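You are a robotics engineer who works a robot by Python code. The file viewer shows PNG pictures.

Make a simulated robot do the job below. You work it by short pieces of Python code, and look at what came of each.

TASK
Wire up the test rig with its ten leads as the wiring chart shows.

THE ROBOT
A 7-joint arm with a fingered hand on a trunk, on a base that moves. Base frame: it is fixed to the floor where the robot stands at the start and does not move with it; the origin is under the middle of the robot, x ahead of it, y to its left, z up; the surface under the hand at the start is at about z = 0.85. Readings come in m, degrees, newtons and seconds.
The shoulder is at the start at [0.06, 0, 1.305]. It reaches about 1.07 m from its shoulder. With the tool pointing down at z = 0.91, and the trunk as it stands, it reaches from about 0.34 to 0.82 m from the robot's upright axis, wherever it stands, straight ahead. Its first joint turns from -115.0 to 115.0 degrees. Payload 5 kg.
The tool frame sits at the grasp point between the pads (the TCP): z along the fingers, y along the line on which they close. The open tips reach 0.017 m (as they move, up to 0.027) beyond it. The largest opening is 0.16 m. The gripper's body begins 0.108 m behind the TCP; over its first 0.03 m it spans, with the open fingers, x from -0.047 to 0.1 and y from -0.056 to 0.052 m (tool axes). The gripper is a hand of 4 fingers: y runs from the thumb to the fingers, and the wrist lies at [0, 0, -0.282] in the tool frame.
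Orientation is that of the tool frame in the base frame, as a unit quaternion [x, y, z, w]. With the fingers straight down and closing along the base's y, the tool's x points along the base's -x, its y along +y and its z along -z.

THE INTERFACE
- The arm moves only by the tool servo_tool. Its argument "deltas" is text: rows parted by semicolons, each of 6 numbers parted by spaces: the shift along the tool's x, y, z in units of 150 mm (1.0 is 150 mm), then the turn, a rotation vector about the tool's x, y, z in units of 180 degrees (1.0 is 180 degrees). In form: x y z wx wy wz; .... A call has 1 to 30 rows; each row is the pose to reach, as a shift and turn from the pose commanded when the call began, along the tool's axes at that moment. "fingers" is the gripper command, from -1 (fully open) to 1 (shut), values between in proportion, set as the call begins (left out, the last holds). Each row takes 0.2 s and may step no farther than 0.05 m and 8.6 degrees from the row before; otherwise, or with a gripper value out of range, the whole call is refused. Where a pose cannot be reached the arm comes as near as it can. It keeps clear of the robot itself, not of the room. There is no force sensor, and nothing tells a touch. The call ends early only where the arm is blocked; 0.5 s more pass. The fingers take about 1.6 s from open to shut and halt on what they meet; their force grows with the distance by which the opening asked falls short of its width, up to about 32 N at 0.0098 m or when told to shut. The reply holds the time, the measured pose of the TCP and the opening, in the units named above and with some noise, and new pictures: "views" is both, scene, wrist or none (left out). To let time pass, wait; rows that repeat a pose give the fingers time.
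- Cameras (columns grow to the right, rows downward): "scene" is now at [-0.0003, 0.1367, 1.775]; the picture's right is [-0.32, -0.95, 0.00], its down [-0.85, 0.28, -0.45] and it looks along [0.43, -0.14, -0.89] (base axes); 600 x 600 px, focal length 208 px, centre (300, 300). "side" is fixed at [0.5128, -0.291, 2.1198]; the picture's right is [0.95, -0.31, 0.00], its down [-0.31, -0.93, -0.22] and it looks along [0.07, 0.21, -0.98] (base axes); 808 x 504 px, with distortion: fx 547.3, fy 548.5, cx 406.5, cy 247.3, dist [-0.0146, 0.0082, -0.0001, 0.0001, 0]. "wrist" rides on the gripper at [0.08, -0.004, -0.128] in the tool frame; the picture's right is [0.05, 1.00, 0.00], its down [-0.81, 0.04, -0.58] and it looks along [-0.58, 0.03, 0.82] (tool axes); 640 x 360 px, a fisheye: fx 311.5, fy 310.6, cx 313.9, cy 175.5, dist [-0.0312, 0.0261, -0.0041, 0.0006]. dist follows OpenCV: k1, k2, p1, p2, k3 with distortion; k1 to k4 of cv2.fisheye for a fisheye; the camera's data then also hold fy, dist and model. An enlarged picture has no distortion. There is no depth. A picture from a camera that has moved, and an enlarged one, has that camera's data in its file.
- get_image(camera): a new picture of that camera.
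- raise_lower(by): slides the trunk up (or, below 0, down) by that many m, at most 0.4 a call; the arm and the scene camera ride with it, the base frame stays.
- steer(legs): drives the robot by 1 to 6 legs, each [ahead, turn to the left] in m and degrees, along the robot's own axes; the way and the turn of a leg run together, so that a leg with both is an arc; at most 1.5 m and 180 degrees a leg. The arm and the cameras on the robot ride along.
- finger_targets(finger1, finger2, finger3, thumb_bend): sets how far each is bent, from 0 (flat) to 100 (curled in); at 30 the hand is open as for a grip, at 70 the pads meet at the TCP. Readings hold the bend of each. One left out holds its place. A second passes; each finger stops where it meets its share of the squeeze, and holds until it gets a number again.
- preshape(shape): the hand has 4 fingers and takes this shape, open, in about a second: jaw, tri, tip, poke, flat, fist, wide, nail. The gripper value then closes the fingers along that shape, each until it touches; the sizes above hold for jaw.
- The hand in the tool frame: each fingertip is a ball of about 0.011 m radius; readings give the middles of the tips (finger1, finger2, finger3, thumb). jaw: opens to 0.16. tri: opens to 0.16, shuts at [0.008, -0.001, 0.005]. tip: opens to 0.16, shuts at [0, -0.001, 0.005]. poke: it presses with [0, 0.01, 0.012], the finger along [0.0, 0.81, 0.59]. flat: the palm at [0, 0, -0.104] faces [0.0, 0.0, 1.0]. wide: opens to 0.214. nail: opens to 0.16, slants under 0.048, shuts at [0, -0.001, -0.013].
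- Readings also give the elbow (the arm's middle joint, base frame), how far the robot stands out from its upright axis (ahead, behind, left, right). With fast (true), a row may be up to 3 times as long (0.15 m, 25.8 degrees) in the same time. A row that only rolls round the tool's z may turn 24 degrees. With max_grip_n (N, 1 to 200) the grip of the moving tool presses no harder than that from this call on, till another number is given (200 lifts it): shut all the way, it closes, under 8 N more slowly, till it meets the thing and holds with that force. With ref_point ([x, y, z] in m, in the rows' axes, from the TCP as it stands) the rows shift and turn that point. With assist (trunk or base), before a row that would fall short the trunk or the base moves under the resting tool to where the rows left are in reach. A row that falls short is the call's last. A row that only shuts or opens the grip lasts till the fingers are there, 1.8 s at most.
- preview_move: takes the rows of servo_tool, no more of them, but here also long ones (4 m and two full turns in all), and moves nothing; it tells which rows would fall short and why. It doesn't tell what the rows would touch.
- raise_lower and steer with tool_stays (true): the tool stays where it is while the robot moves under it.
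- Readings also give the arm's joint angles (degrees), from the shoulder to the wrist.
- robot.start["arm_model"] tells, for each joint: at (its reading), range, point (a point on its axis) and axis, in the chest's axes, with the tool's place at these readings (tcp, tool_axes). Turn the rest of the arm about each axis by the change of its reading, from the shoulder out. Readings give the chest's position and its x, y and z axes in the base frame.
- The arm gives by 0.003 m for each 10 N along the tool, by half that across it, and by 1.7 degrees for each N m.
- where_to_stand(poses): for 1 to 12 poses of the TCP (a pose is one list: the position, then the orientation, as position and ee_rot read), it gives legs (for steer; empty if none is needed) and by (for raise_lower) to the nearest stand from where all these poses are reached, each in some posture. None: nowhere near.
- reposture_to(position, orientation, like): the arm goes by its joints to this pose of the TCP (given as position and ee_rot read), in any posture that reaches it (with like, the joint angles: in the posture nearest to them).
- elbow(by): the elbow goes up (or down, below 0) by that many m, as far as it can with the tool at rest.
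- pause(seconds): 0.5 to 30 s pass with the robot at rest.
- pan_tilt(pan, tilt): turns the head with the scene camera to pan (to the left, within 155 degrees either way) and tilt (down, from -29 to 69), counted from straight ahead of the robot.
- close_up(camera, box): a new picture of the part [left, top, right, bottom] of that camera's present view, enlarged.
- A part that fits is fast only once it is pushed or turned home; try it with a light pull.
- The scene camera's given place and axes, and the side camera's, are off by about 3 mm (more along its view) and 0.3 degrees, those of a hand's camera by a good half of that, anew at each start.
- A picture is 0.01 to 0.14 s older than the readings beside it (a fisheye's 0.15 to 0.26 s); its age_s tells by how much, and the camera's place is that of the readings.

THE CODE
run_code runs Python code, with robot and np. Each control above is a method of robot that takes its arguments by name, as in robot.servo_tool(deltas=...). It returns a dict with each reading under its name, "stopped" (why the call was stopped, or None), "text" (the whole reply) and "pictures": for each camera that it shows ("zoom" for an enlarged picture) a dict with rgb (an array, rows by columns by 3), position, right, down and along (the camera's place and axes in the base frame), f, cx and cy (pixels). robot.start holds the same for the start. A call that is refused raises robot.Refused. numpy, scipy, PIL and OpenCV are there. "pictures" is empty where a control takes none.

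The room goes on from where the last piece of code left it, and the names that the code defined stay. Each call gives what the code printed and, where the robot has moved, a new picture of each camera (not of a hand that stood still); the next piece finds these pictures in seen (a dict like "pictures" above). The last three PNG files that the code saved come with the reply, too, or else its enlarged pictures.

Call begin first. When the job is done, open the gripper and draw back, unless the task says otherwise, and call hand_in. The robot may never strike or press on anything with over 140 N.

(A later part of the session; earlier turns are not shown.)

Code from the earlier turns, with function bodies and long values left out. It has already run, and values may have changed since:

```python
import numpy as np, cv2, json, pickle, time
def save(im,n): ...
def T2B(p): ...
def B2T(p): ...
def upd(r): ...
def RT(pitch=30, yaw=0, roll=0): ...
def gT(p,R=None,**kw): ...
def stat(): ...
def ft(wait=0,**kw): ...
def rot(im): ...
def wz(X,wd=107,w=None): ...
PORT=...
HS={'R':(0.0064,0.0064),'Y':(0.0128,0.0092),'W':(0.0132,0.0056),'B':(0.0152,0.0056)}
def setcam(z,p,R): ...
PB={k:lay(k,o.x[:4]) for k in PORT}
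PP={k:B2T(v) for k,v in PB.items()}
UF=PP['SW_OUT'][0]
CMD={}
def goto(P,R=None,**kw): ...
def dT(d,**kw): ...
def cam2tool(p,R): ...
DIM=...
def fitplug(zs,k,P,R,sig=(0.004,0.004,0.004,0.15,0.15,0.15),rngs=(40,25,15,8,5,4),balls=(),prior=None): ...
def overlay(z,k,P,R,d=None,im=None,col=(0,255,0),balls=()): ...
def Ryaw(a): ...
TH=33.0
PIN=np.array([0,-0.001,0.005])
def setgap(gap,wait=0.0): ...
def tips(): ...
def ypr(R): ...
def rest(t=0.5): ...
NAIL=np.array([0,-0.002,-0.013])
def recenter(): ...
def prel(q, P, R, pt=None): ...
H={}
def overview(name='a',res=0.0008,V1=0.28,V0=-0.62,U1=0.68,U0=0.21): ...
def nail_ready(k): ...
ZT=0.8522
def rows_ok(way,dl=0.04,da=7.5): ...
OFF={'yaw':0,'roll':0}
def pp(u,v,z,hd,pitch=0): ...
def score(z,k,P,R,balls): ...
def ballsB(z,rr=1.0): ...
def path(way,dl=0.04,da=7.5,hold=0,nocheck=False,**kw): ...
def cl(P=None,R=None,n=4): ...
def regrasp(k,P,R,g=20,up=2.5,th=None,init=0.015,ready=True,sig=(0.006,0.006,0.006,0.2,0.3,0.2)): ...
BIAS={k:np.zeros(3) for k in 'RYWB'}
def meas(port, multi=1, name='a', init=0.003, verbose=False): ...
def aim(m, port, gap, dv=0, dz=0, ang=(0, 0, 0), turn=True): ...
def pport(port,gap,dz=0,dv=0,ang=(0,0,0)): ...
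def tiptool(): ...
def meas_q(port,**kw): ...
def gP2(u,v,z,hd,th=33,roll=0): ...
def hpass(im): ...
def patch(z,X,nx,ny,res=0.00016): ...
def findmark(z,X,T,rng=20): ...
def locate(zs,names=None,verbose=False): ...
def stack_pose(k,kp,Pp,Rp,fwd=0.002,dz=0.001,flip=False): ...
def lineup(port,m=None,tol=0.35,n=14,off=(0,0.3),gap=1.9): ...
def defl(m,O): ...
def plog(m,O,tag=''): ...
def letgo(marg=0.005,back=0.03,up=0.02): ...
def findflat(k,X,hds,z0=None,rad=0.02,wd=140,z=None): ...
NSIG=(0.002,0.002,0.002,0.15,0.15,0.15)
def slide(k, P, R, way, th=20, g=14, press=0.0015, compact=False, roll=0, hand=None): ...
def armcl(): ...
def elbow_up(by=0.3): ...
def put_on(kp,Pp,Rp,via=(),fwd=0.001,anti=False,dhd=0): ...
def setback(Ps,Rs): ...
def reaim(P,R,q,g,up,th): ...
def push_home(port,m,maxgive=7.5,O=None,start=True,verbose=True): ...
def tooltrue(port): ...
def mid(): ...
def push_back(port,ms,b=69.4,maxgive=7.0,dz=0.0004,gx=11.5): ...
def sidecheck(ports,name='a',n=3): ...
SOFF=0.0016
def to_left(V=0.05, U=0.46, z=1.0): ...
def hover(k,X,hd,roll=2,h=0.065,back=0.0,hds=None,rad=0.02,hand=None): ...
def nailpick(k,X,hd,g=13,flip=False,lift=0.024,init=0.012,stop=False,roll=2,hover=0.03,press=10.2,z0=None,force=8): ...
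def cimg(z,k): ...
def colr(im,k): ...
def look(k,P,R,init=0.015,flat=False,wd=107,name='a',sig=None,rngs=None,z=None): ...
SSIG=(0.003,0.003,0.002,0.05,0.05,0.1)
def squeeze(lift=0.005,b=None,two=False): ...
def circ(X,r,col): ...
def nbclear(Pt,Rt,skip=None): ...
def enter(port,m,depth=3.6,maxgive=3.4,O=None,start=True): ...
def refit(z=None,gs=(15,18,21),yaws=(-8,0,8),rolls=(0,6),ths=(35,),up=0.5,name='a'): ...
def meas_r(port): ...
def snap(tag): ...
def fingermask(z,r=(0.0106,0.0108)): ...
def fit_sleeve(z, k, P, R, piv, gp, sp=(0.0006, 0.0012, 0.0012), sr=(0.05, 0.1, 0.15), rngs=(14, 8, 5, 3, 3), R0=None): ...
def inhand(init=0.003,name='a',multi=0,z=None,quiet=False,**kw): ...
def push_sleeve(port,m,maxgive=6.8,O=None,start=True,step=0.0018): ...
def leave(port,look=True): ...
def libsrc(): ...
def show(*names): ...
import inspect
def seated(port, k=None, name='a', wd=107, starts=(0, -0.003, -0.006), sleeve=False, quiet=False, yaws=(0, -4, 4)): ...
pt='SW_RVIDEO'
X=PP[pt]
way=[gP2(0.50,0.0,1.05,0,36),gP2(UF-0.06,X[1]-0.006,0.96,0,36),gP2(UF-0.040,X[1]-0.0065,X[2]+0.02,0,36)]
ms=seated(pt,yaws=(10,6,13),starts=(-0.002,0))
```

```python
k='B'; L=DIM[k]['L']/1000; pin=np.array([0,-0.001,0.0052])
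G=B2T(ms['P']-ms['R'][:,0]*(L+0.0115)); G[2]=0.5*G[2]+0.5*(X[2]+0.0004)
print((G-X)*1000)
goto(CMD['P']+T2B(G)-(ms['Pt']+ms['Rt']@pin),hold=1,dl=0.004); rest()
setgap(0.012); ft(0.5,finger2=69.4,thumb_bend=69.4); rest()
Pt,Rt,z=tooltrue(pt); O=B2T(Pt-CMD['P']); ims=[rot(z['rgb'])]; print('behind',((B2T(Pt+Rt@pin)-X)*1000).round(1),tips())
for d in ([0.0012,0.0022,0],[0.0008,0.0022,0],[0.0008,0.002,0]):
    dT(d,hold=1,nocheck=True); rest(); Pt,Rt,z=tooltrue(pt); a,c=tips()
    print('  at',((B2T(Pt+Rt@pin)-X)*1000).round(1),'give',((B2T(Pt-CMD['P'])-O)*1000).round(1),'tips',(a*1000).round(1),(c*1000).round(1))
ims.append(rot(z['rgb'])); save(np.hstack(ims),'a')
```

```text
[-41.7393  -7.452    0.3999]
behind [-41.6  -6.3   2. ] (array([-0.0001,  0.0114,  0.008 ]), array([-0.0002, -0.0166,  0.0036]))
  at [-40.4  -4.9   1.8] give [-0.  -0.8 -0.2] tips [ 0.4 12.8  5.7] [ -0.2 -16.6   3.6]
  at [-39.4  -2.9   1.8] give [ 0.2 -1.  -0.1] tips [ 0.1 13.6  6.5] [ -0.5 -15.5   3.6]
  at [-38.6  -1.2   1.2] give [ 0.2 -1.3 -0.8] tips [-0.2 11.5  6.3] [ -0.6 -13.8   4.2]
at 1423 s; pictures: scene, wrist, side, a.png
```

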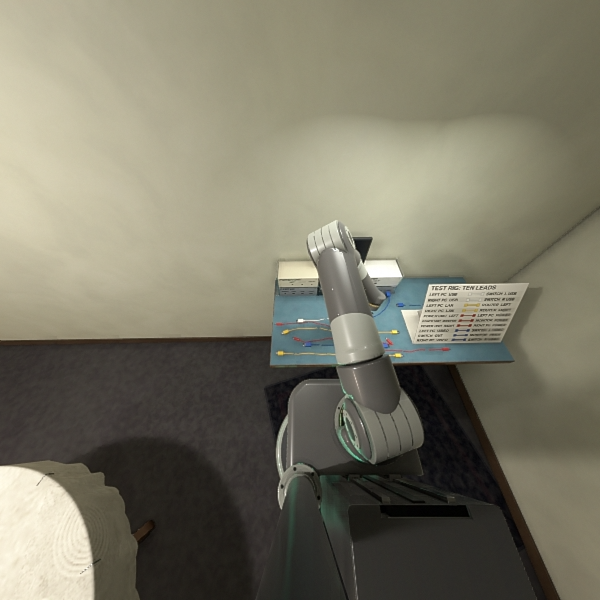

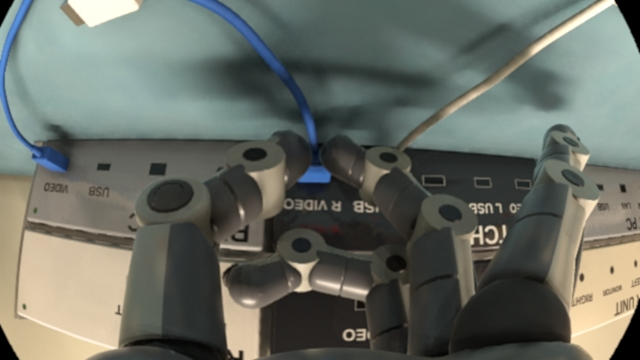

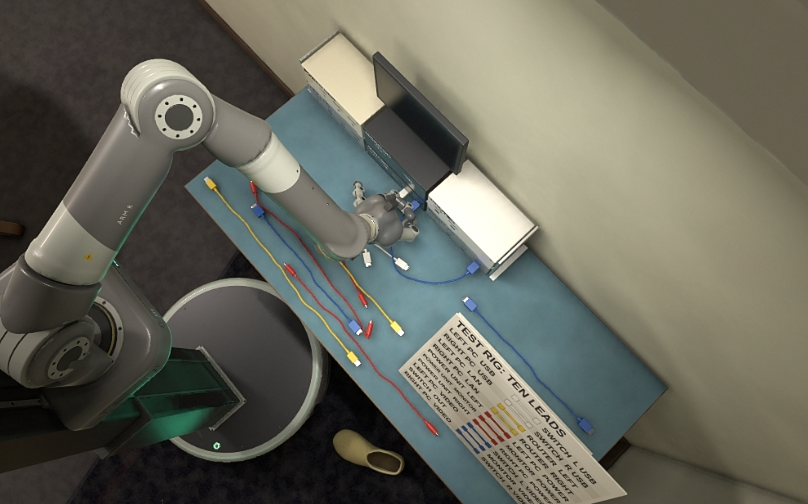

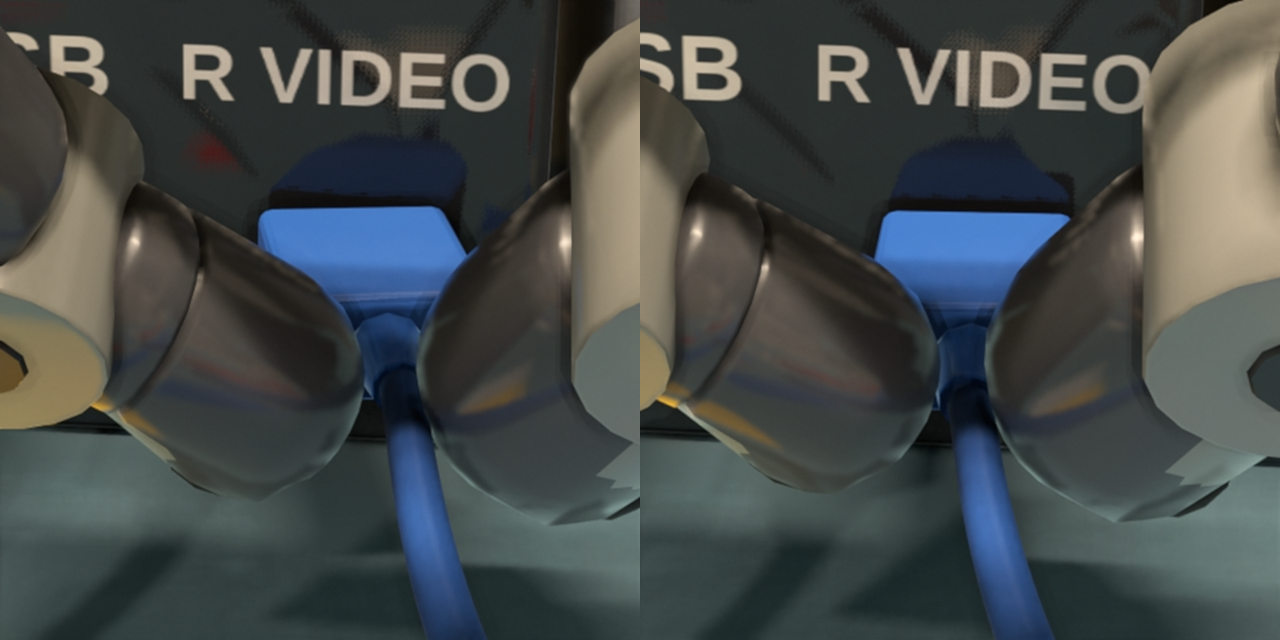

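```python
for i in range(14):
    p=(B2T(Pt+Rt@pin)-X)*1000; gv=(B2T(Pt-CMD['P'])-O)*1000
    if gv[0]<-6.8: break
    dv=np.clip(-(p[1]-0.3),-0.7,0.7) if abs(gv[1])<2.2 else 0
    dT([0.0019,dv/1000,0],hold=1,nocheck=True); rest(); Pt,Rt,z=tooltrue(pt); a,c=tips()
    print('  at',((B2T(Pt+Rt@pin)-X)*1000).round(1),'give',((B2T(Pt-CMD['P'])-O)*1000).round(1),'tips',(a*1000).round(1),(c*1000).round(1))
    if np.linalg.norm(a-c)>0.034: print('fingers spread'); break
im1=rot(z['rgb']); gv=B2T(Pt-CMD['P'])-O
dT(gv-[0.001,0,0],hold=1,dl=0.003,nocheck=True); rest()
ms=leave(pt); save(np.hstack([im1,ms['im']]),'a')
```

```text
at [-38.4  -0.    1.6] give [-1.5 -0.9 -0.4] tips [-0.5 12.2  7.7] [ -0.7 -12.6   3.1]
  at [-37.9   0.2   1.4] give [-2.9 -1.  -0.6] tips [-0.5 12.2  7.7] [  0.3 -12.9   2.3]
  at [-36.9   0.1   1.8] give [-3.8 -1.1 -0.1] tips [-0.5 12.2  7.7] [  0.3 -12.9   2.3]
  at [-36.2   0.1   2.3] give [-5.  -1.3  0.4] tips [-0.5 12.2  7.7] [  0.4 -12.6   1.9]
  at [-33.6   1.2   2.7] give [-4.3 -0.4  0.7] tips [ 0.  11.9  7.8] [ -0.1 -20.5   4.5]
  at [-34.6  -3.4   3.3] give [-7.2 -4.3  1.3] tips [-0.5 16.8  5.9] [ -1.  -12.1   5. ]
SW_RVIDEO shoulder [-1.9 -0.2  1.2] [0.4 0.4 1.3] hand [-36.3  -4.   18.1  -0.3  36.8  -1.3] inl 1.00
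at 1438 s; pictures: scene, wrist, side, a.png
```

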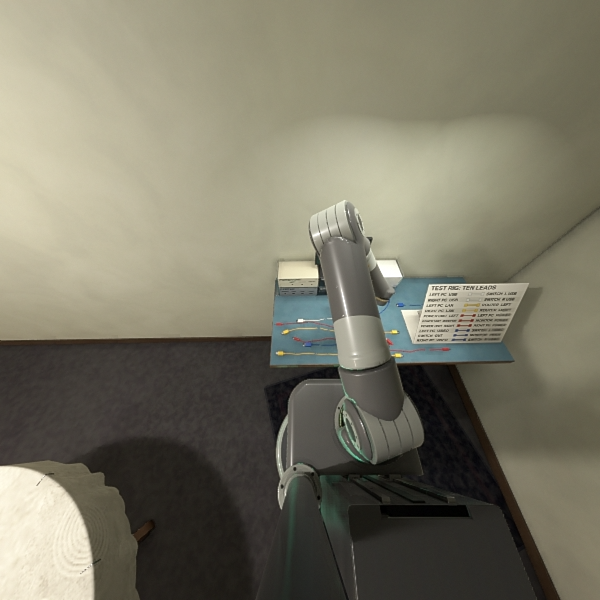

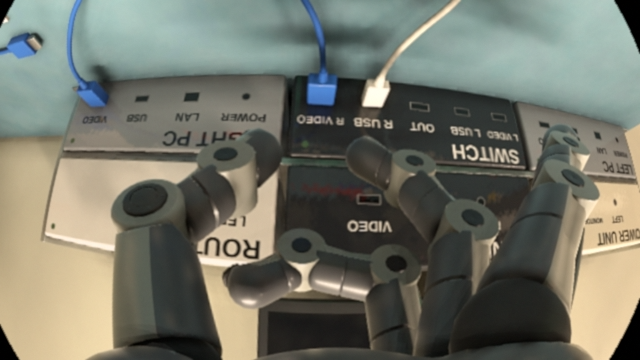

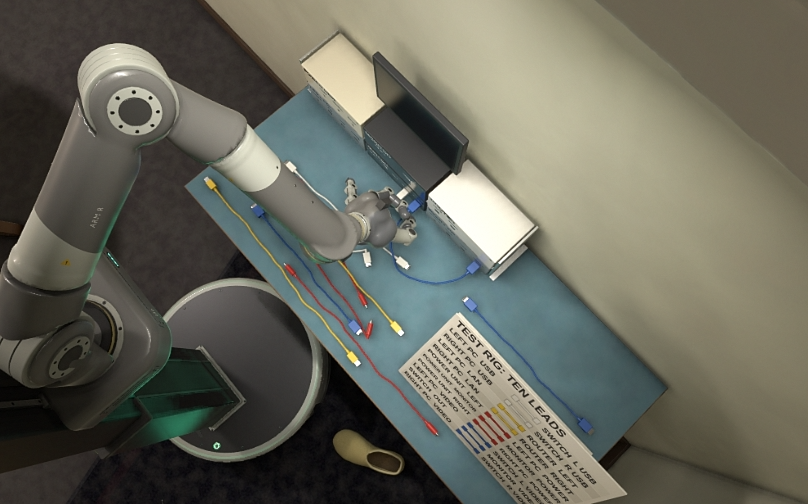

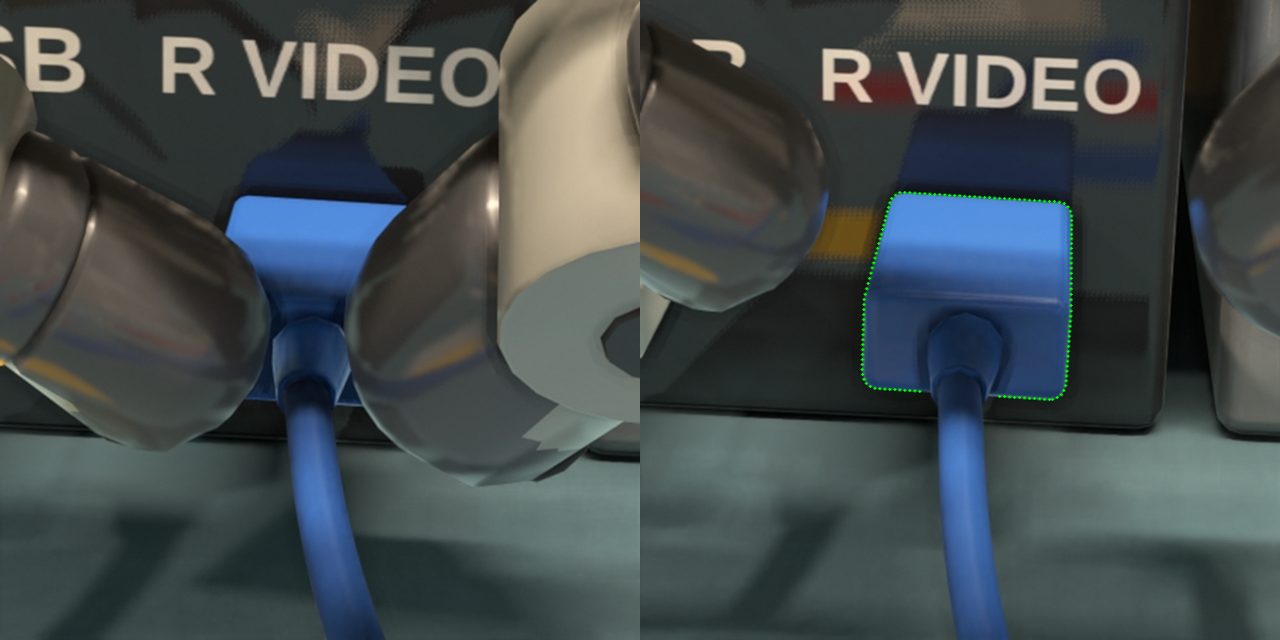

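```python
gT([0.50,-0.25,1.0],RT(20,0)); 
nail_ready('W')
way=[(T2B([0.45,-0.28,0.99]),RT(10,-45)),(T2B([0.42,-0.33,0.97]),RT(0,-88,2))]
print(rows_ok(way)); path(way); rest(); recenter(); stat(); print(armcl())
sidecheck(['SW_RUSB','SW_RVIDEO'],'b')
Py,Ry,q=hover('Y',(0.3955,-0.390),-88,back=-0.01)
```

```text
True
T pos [ 0.4205 -0.3296  0.9713] z [ 0.0344 -0.001  -0.9994] y [0.9988 0.0336 0.0343] w 0.0258 bend [1.0, 69.0, 1.0, 54.0] q [-11.6, 56.4, -52.1, 112.5, -98.6, -54.1, 110.9] t 1449.4
('elbow', [0.32, -0.04, 1.5], 'chart', 154, 'mon', 233)
found Y [ 0.3941 -0.4027  0.86  ] [-90.9   2.6   0. ] inl 1.00
at 1451 s; pictures: scene, wrist, side, b.png, a.png
```

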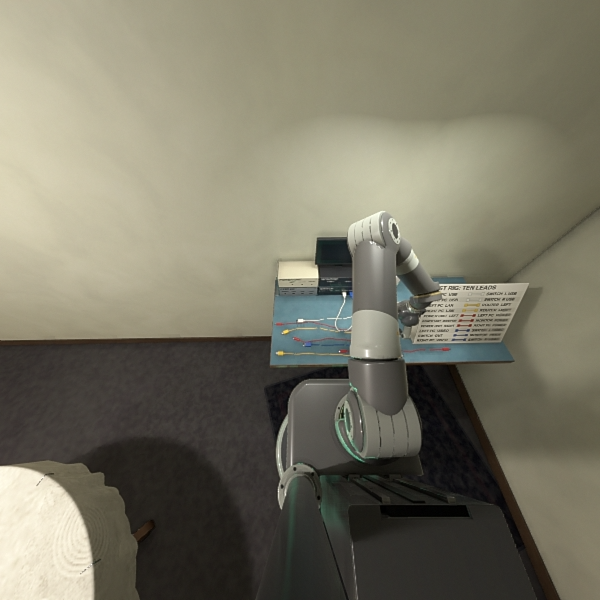

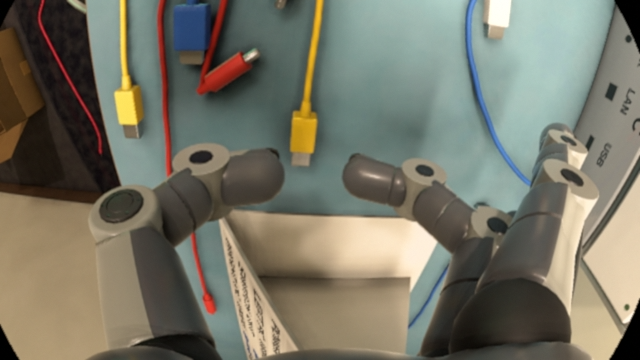

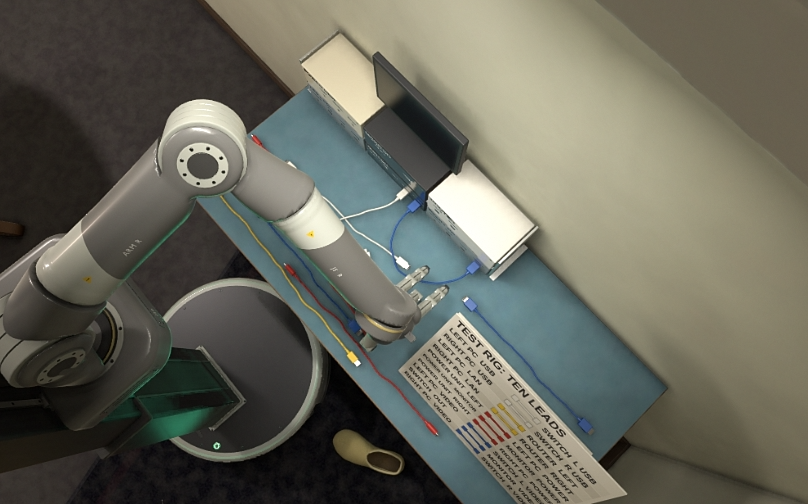

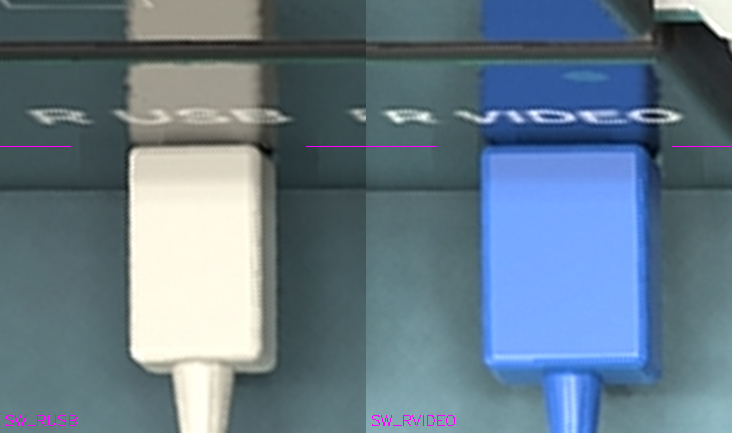

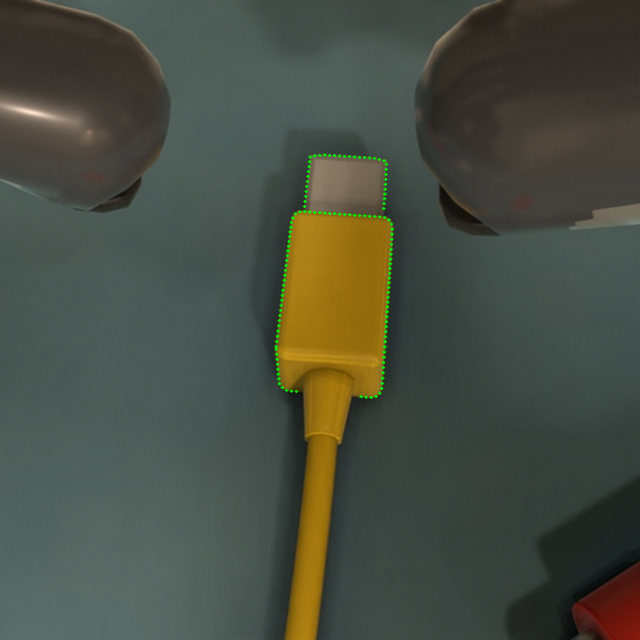

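```python
R=RT(0,-122,2); way=[(T2B([0.445,-0.236,ZT+0.075])-R@NAIL,R)]
print(rows_ok(way)); path(way); rest(); recenter()
ok=nailpick('W',(0.4435,-0.239),-122,g=13); print(ok, armcl())
```

```text
True
found W [ 0.4454 -0.2366  0.8579] [-121.8    0.4   -0.3] inl 1.00
[-12.8   0.    5.6] h 10.0 inl 1.00
   in hand [-13.3   1.8 -11.6] [0.7 0.3 3.6] inl 0.71 sc 110 T [ 0.4458 -0.2364  0.882 ] [-122.7    0.1   -1.6]
gap 35.0 [13.0, 73.0, 12.0, 58.0]
True ('elbow', [0.34, 0.01, 1.45], 'chart', 199, 'mon', 182)
at 1463 s; pictures: scene, wrist, side, a.png
```

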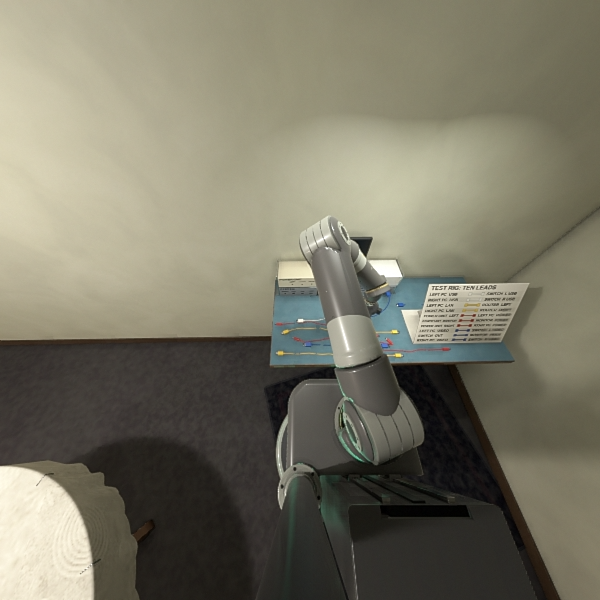

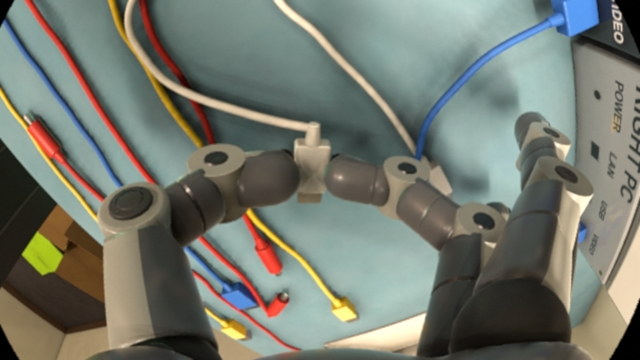

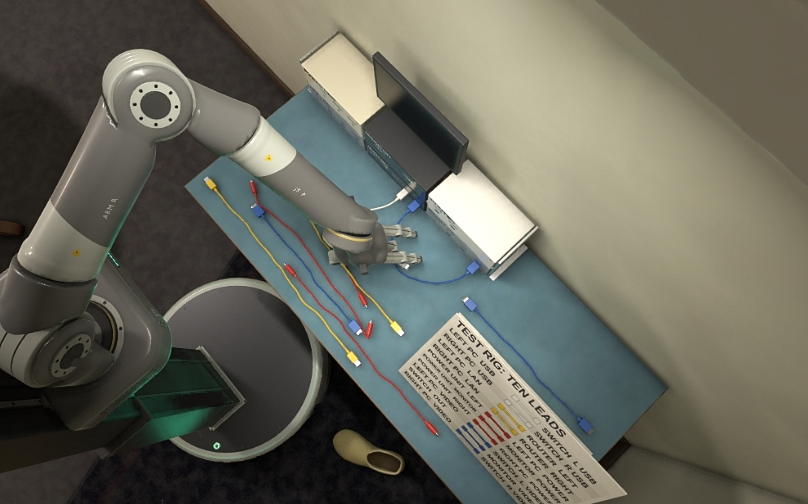

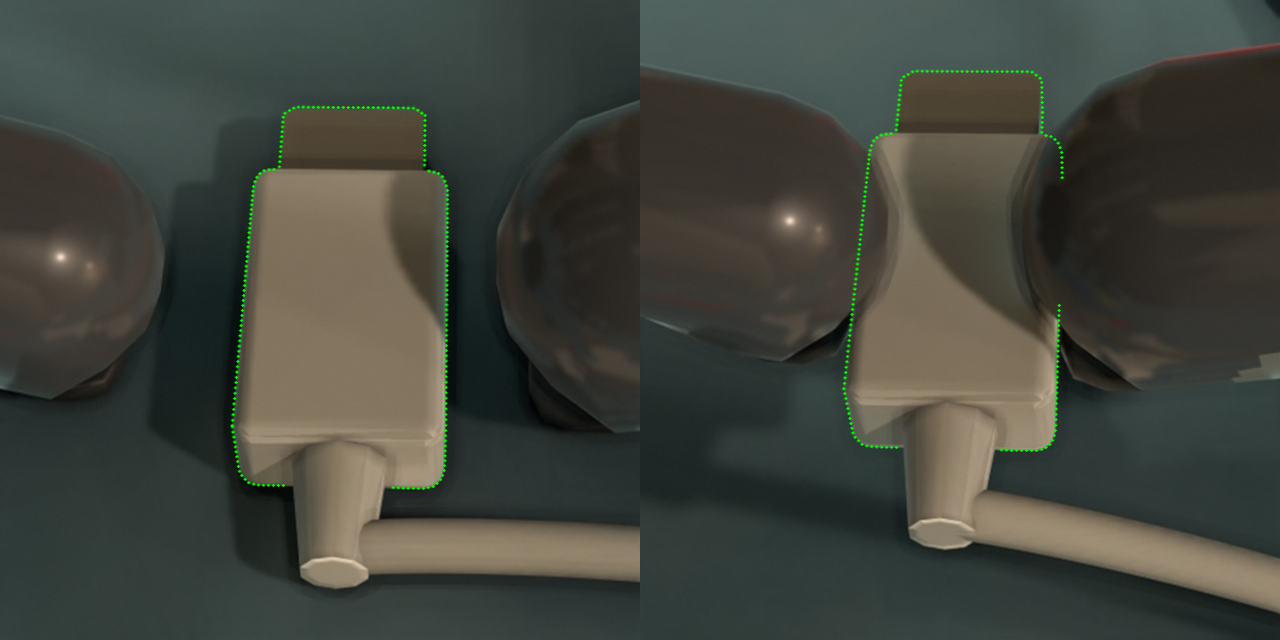

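```python
P,R=put_on('Y',Py,Ry,via=[pp(0.425,-0.30,0.885,-112),pp(0.402,-0.385,0.885,-95)],fwd=0.001)
```

```text
in hand [-13.4   1.8 -11.7] [ 0.8 -0.   3.6] inl 0.76 sc 118 T [ 0.3958 -0.4053  0.8724] [-90.9   0.2   0.1]
   in hand [-13.4   1.8 -11.6] [ 0.7 -0.1  3.7] inl 0.74 sc 119 T [ 0.3955 -0.405   0.8705] [-90.8   0.3  -0.1]
plug W T [ 0.3938 -0.4049  0.8704] ypr [-95.5   0.6   0.1] inl 0.98 n 244
moved [ 0.2 -0.3 -0.1] -4.6
at 1473 s; pictures: scene, wrist, side, a.png
```

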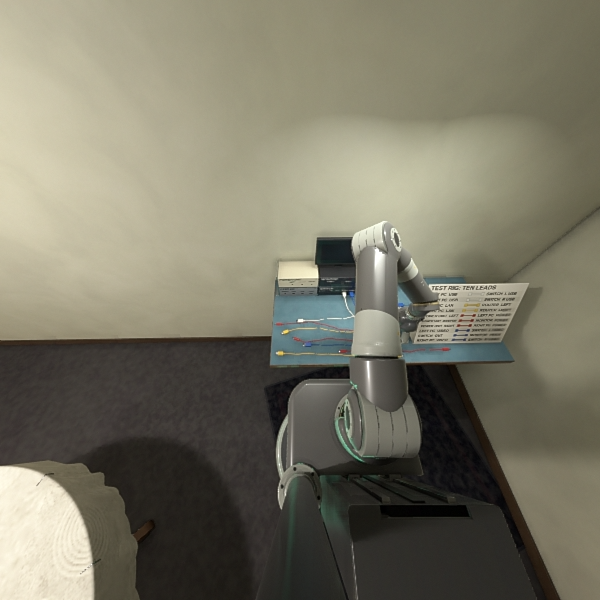

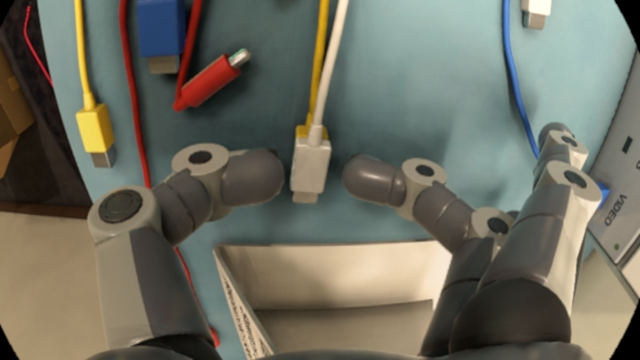

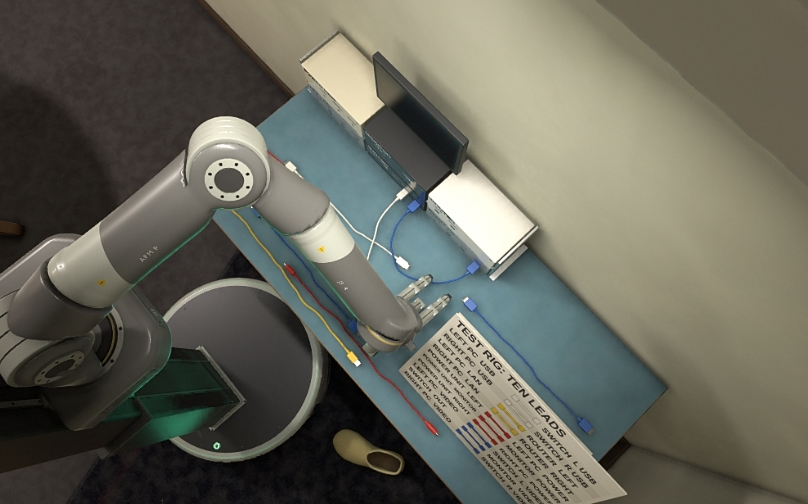

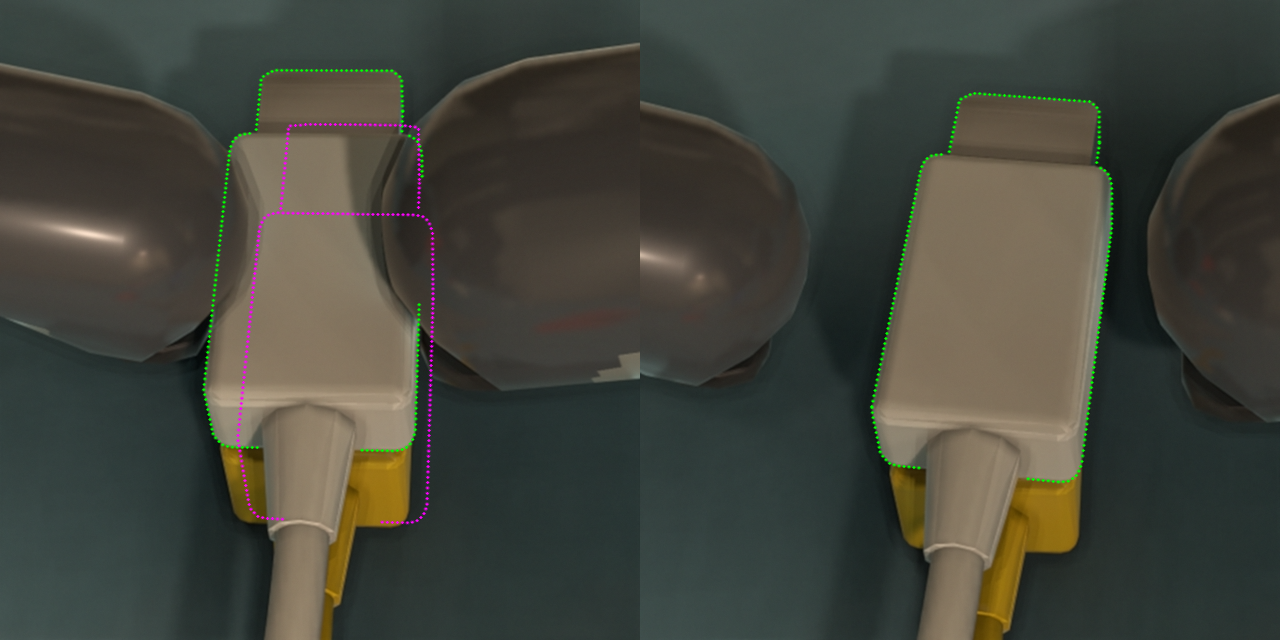

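```python
open('lib56.py','w').write('''
GS={'W':8.8,'B':9.8,'Y':8.6,'R':7.0}
def sleeve_aim(k,P,R,up=0.2,th=36,lift=0.06,g=None):
    OFF['yaw']=OFF['roll']=0; H['sleeve']=0
    if lift: dT([0,0,lift],dl=0.02)
    regrasp(k,P,R,g=g or DIM[k]['L']+GS[k],up=up,th=th,init=0.006,sig=SSIG)
def sleeve_close(lift=0.007,bs=(66.5,68.5,70),ds=0.8):
    k=H['k']; upd(robot.servo_tool(deltas='0 0 0 0 0 0',max_grip_n=200))
    for b in bs: ft(0.5,finger2=b,thumb_bend=b)
    a,c=tips(); d0=np.linalg.norm(a-c)*1000
    dT([0,0,lift],hold=1,dl=0.004); rest(); a,c=tips()
    H['sleeve']=DIM[k]['L']+GS[k]+ds; H['rt0']=H['rt'].copy()
    print('d %.1f %.1f'%(d0,np.linalg.norm(a-c)*1000),(a*1000).round(1),(c*1000).round(1))
    q=inhand(multi=1); save(np.hstack([H['im0'],q['im']]),'a'); return q
''')
exec(open('lib56.py').read())
sleeve_aim('W',P,R); print(armcl())
```

```text
hand [1.0, 63.0, 100.0, 63.0] (array([-0.0001,  0.0248,  0.0065]), array([ 0.0001, -0.0267,  0.0038]))
plug W T [ 0.3927 -0.4044  0.8704] ypr [-95.6  -0.2  -0.2] inl 1.00 n 188
plug W T [ 0.3922 -0.4046  0.8694] ypr [-95.7  -0.9  -0.2] inl 0.71 n 123
plug W T [ 0.3924 -0.4045  0.8707] ypr [-95.7  -0.3  -0.3] inl 0.65 n 105
(array([-33.7396,   0.2425,  -0.5547]), array([ 0.2, 36.4,  0. ])) [(3.6, 'f2', 'table'), (3.9, 'f1', 'table'), (5.0, 'th', 'table')]
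plug W T [ 0.3924 -0.4036  0.8709] ypr [-95.8  -0.3  -0.1] inl 0.66 n 107
(array([-34.5901,   0.2253,   0.2755]), array([ 0.2, 36.5, -0.2])) [-0.6091  2.4191  1.7847]
('elbow', [0.32, 0.11, 1.32], 'chart', 220, 'mon', 213)
at 1489 s; pictures: scene, wrist, side, a.png
```

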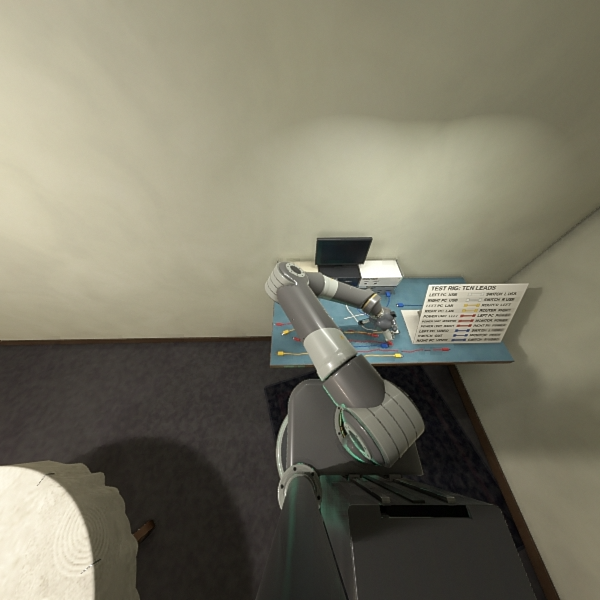

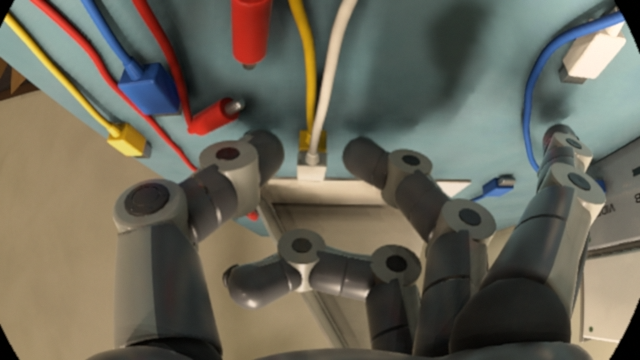

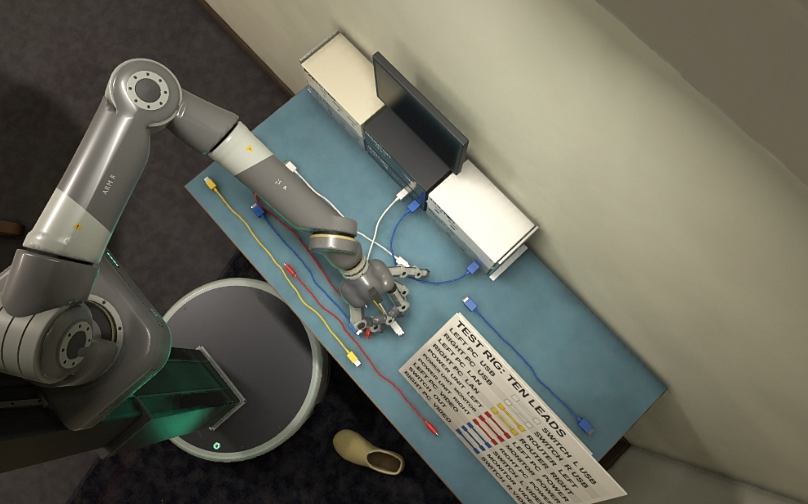

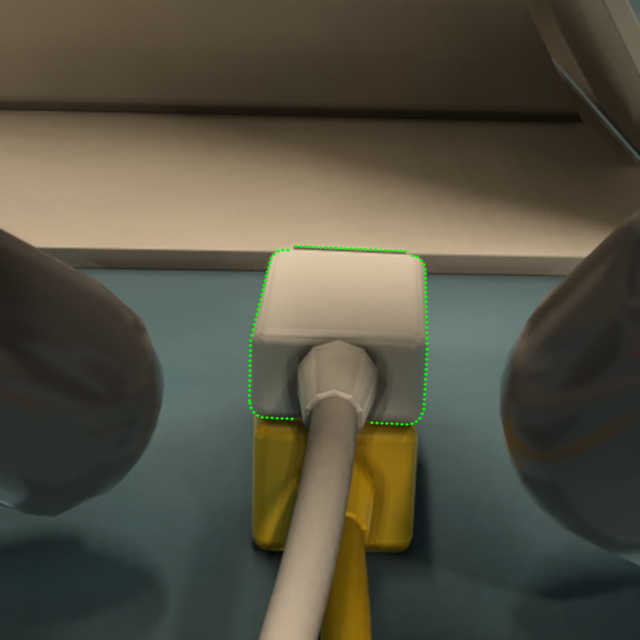

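```python
q=sleeve_close()
```

```text
d 24.0 24.0 [-0.6 11.9  6.6] [  0.  -11.9   3.9]
   in hand [-35.6  -0.8   0. ] [-0.3 37.6  1.4] inl 0.96 sc 89 n 80 T [ 0.3948 -0.4054  0.8762] [-95.3   0.9  -1.7]
at 1495 s; pictures: scene, wrist, side, a.png
```

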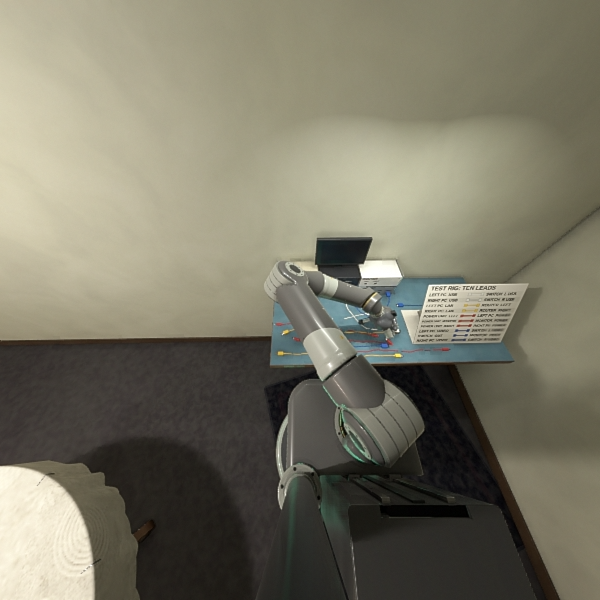

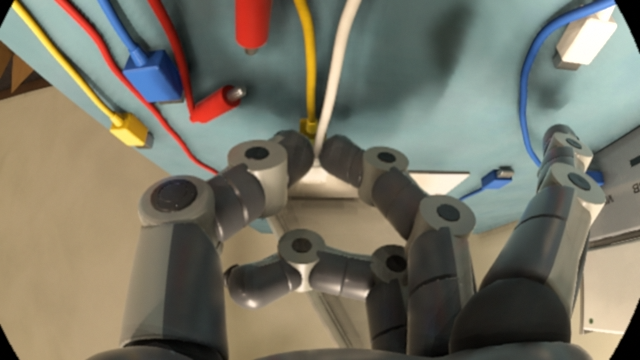

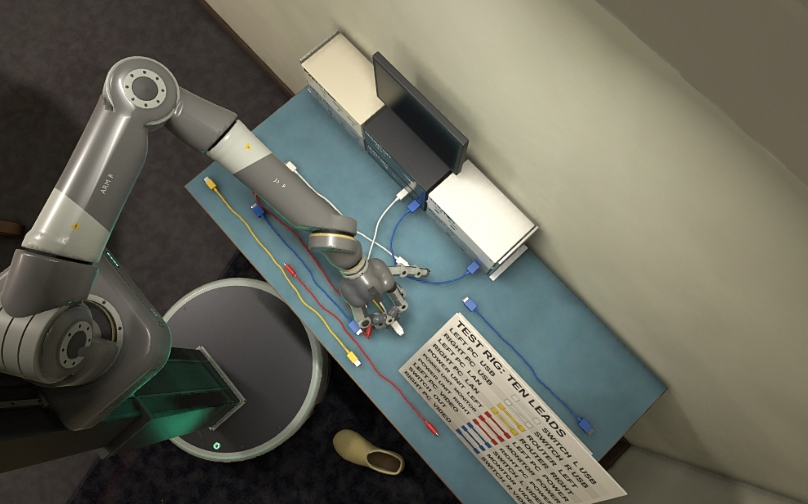

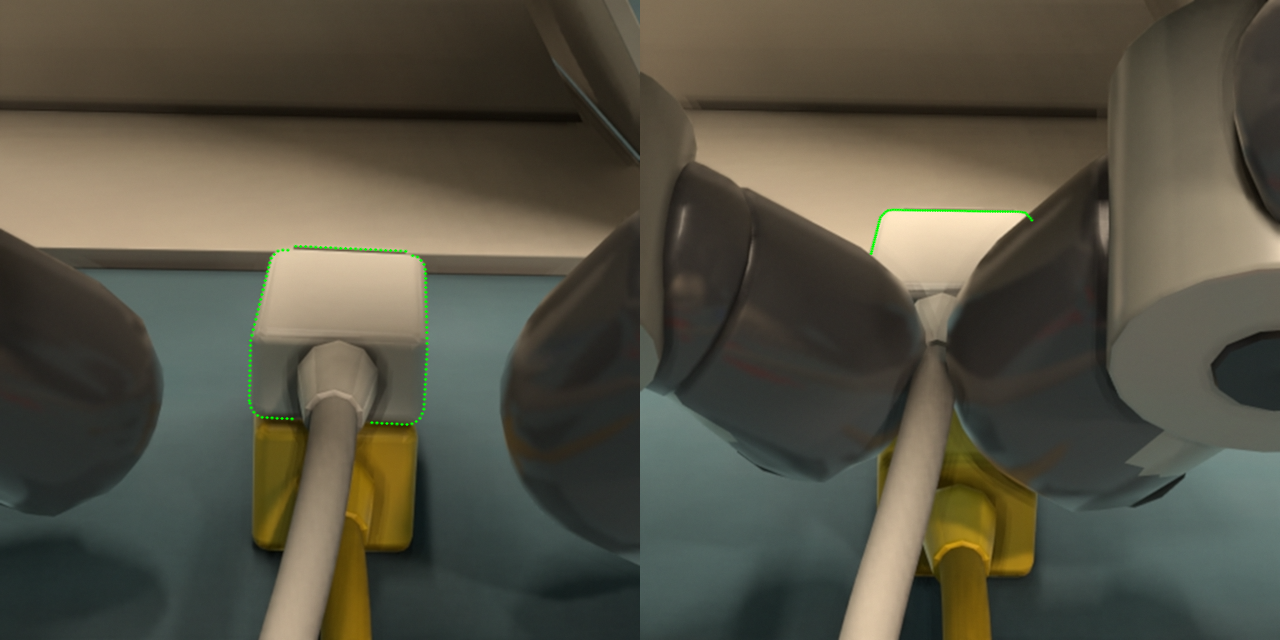

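```python
open('lib57.py','w').write('''
def bring(pt,via,gap=22,dz=6):
    way=list(via)+[pport(pt,gap,dz)]
    ok=rows_ok(way,dl=0.025,da=6)
    if ok is False: raise RuntimeError('no way')
    path(way,dl=0.025,da=6); rest(); recenter(); print(armcl())
    return meas(pt,multi=1)
def close_in(pt,m,pitch=0.5,off=(0,0.3),tol=0.45):
    goto(*aim(m,pt,8,dz=0.4),dl=0.01,da=3); rest(); m=meas(pt,multi=1)
    if m['q']['inl']<0.55: raise RuntimeError('poor fit')
    goto(*aim(m,pt,5,dz=0.3,ang=(0,pitch,0)),dl=0.005,hold=1); rest()
    m=lineup(pt,off=off,tol=tol); print(nbclear(m['Pt'],m['Rt'],pt)); return m
''')
exec(open('lib57.py').read())
pt='RPC_USB'
m=bring(pt,[pp(0.397,-0.40,0.905,-92),pp(0.47,-0.385,0.91,-45),pp(0.55,-0.365,0.905,-10)])
```

```text
('elbow', [0.35, 0.01, 1.2], 'chart', 76, 'mon', 246)
RPC_USB tip [-22.    1.2   4.5] sh [-30.7   1.3   4.8] ypr [-1.2  2.5 -2.8] | hand [-35.6  -1.2  -0.1] [ 1.2 40.2  3.8] inl 0.93 n 9 e 1.2
at 1500 s; pictures: scene, wrist, side, a.png
```

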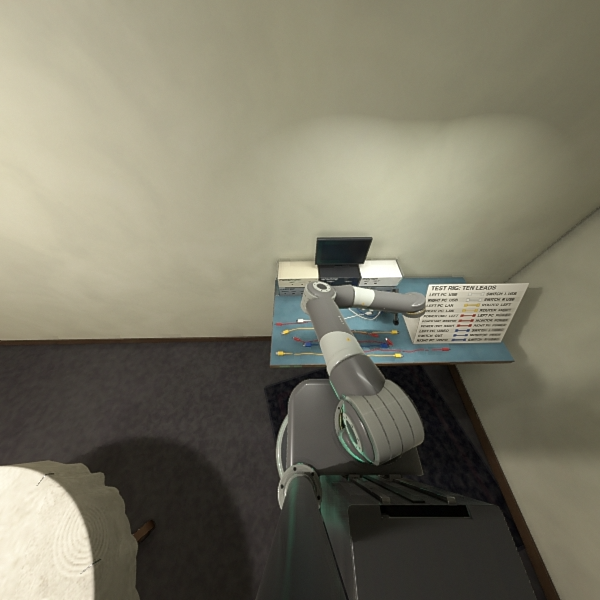

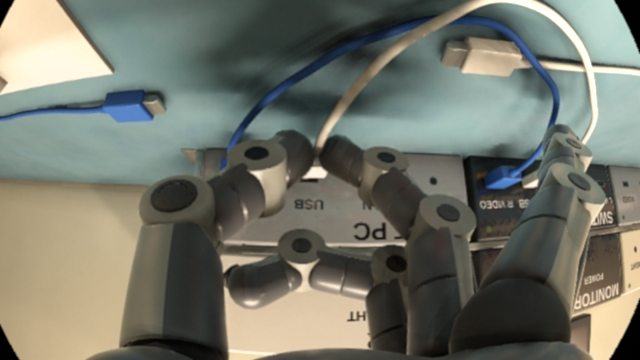

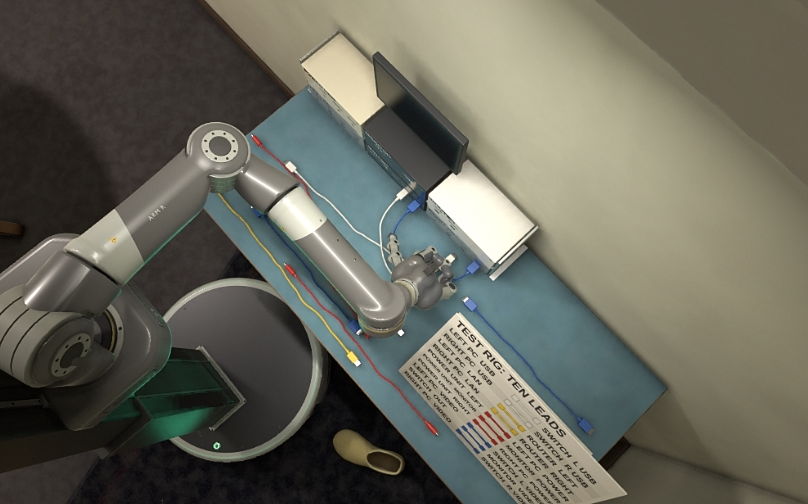

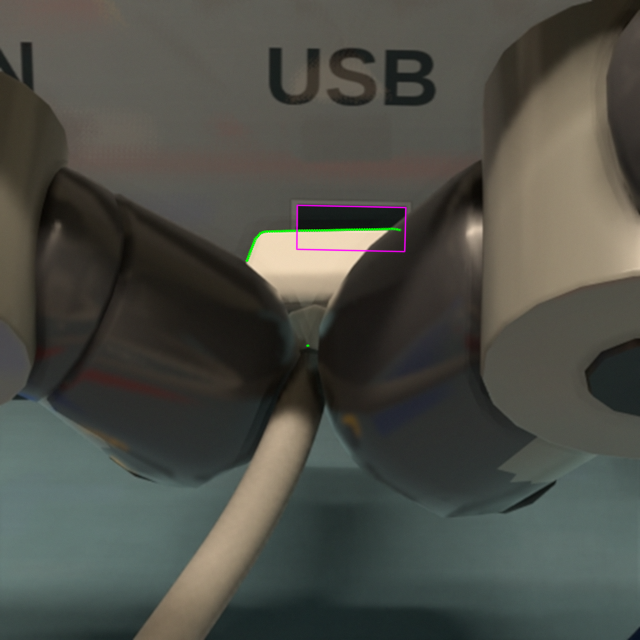

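```python
m=close_in(pt,m); print(m['tip'].round(1),m['rel'].round(1),cl(n=3))
```

```text
RPC_USB tip [-7.7 -0.1  1.7] sh [-16.4  -0.1   1.7] ypr [-0.4 -0.2  0. ] | hand [-35.6  -1.3  -0. ] [ 1.3 40.   3.9] inl 0.93 n 11 e 1.4
lineup 3 [[-5.3, -0.9, -0.2], [-3.2, 0.6, -0.4], [-1.7, 0.3, 0.0]] [ 0.   0.8 -0.1]
[(np.float64(19.7), 'th', 'RPC_VIDEO'), (np.float64(42.1), 'f2', 'RPC_VIDEO'), (np.float64(45.1), 'f1', 'SW_RVIDEO')]
[-1.7  0.3  0.3] [-35.6  -1.3  -0.    1.4  40.    4. ] [(11.7, 'th', 'table'), (12.7, 'f2', 'table'), (19.8, 'f1', 'table')]
at 1504 s; pictures: scene, wrist, side, a.png
```

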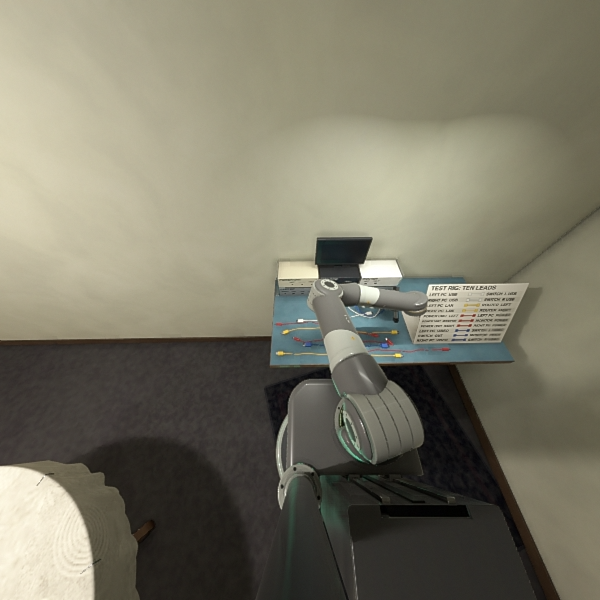

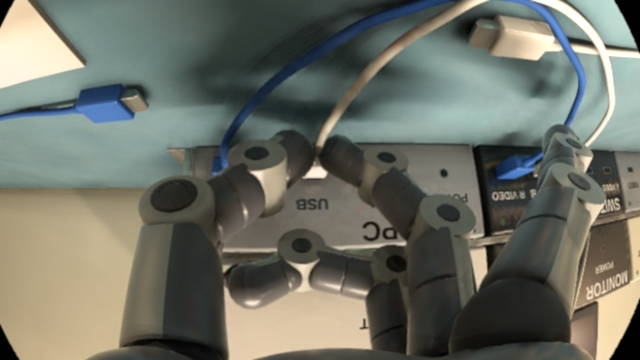

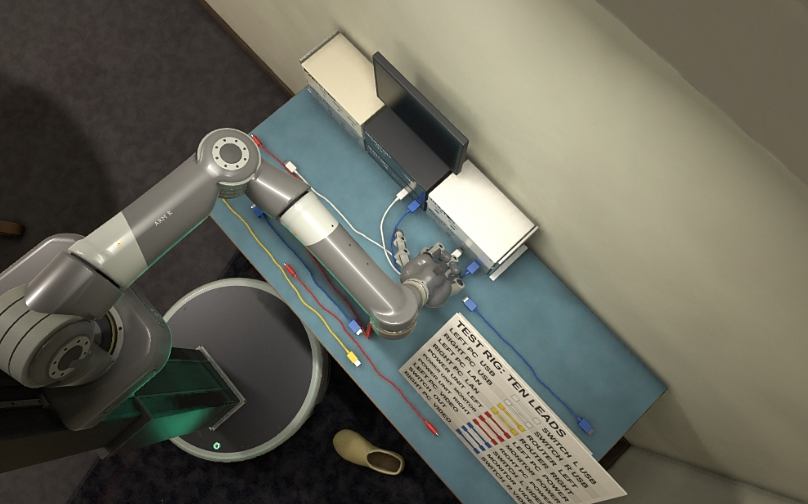

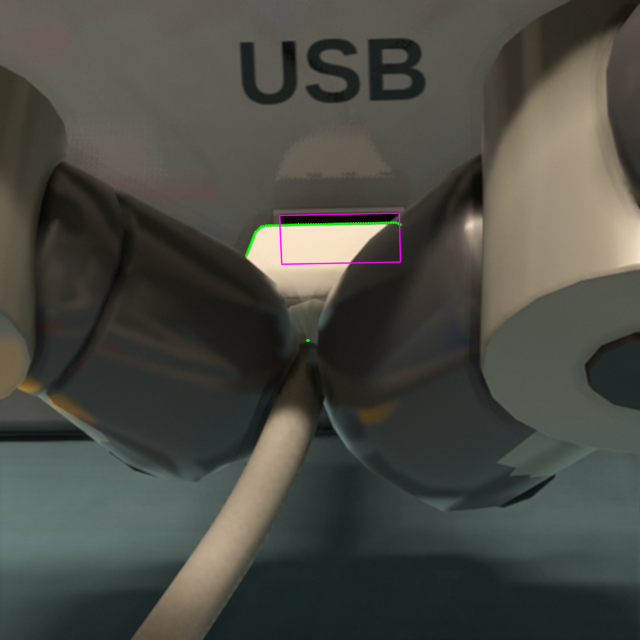

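```python
m=push_sleeve(pt,m)
```

```text
pinch [-43.4  -0.7   0.7] give [-0.8  0.5 -0.1] tip [0.9 0.7 0.3] ypr [0. 1. 0.] d 23.7 inl 0.93
  pinch [-42.8  -0.9   0.7] give [-2.   0.3  0.1] tip [1.5 0.5 0.3] ypr [0. 1. 0.] d 23.7 inl 0.94
  pinch [-41.1  -0.3   1.1] give [-2.1  1.   0.1] tip [3.2 0.2 0.1] ypr [ 0.  1. -2.] d 23.6 inl 0.91
  pinch [-39.4  -1.2   1. ] give [-2.3 -0.  -0. ] tip [ 4.6  0.5 -0.6] ypr [-3.  3.  1.] d 24.2 inl 0.62
  pinch [-39.3  -1.7   1.8] give [-4.  -0.7  0.8] tip [ 4.8  0.4 -0.3] ypr [-2.  3.  1.] d 24.9 inl 0.87
  pinch [-38.8  -1.8   1.8] give [-5.2 -0.9  0.7] tip [ 5.4  0.4 -0.3] ypr [-2.  3.  1.] d 24.2 inl 0.85
Traceback (most recent call last):
  File "code163", line 1, in <module>
    m=push_sleeve(pt,m)
  File "code92", line 7, in meas_q
    with contextlib.redirect_stdout(io.StringIO()): return meas(port,**{**dict(multi=1,init=0.003),**kw})
                                                           ~~~~^^^^^^^^^^^^^^^^^^^^^^^^^^^^^^^^^^^^^^^^^^
cv2.error: OpenCV(4.12.0) /io/opencv/modules/imgproc/src/imgwarp.cpp:1703: error: (-215:Assertion failed) !_map1.empty() in function 'remap'
at 1513 s; pictures: scene, wrist, side, a.png
```

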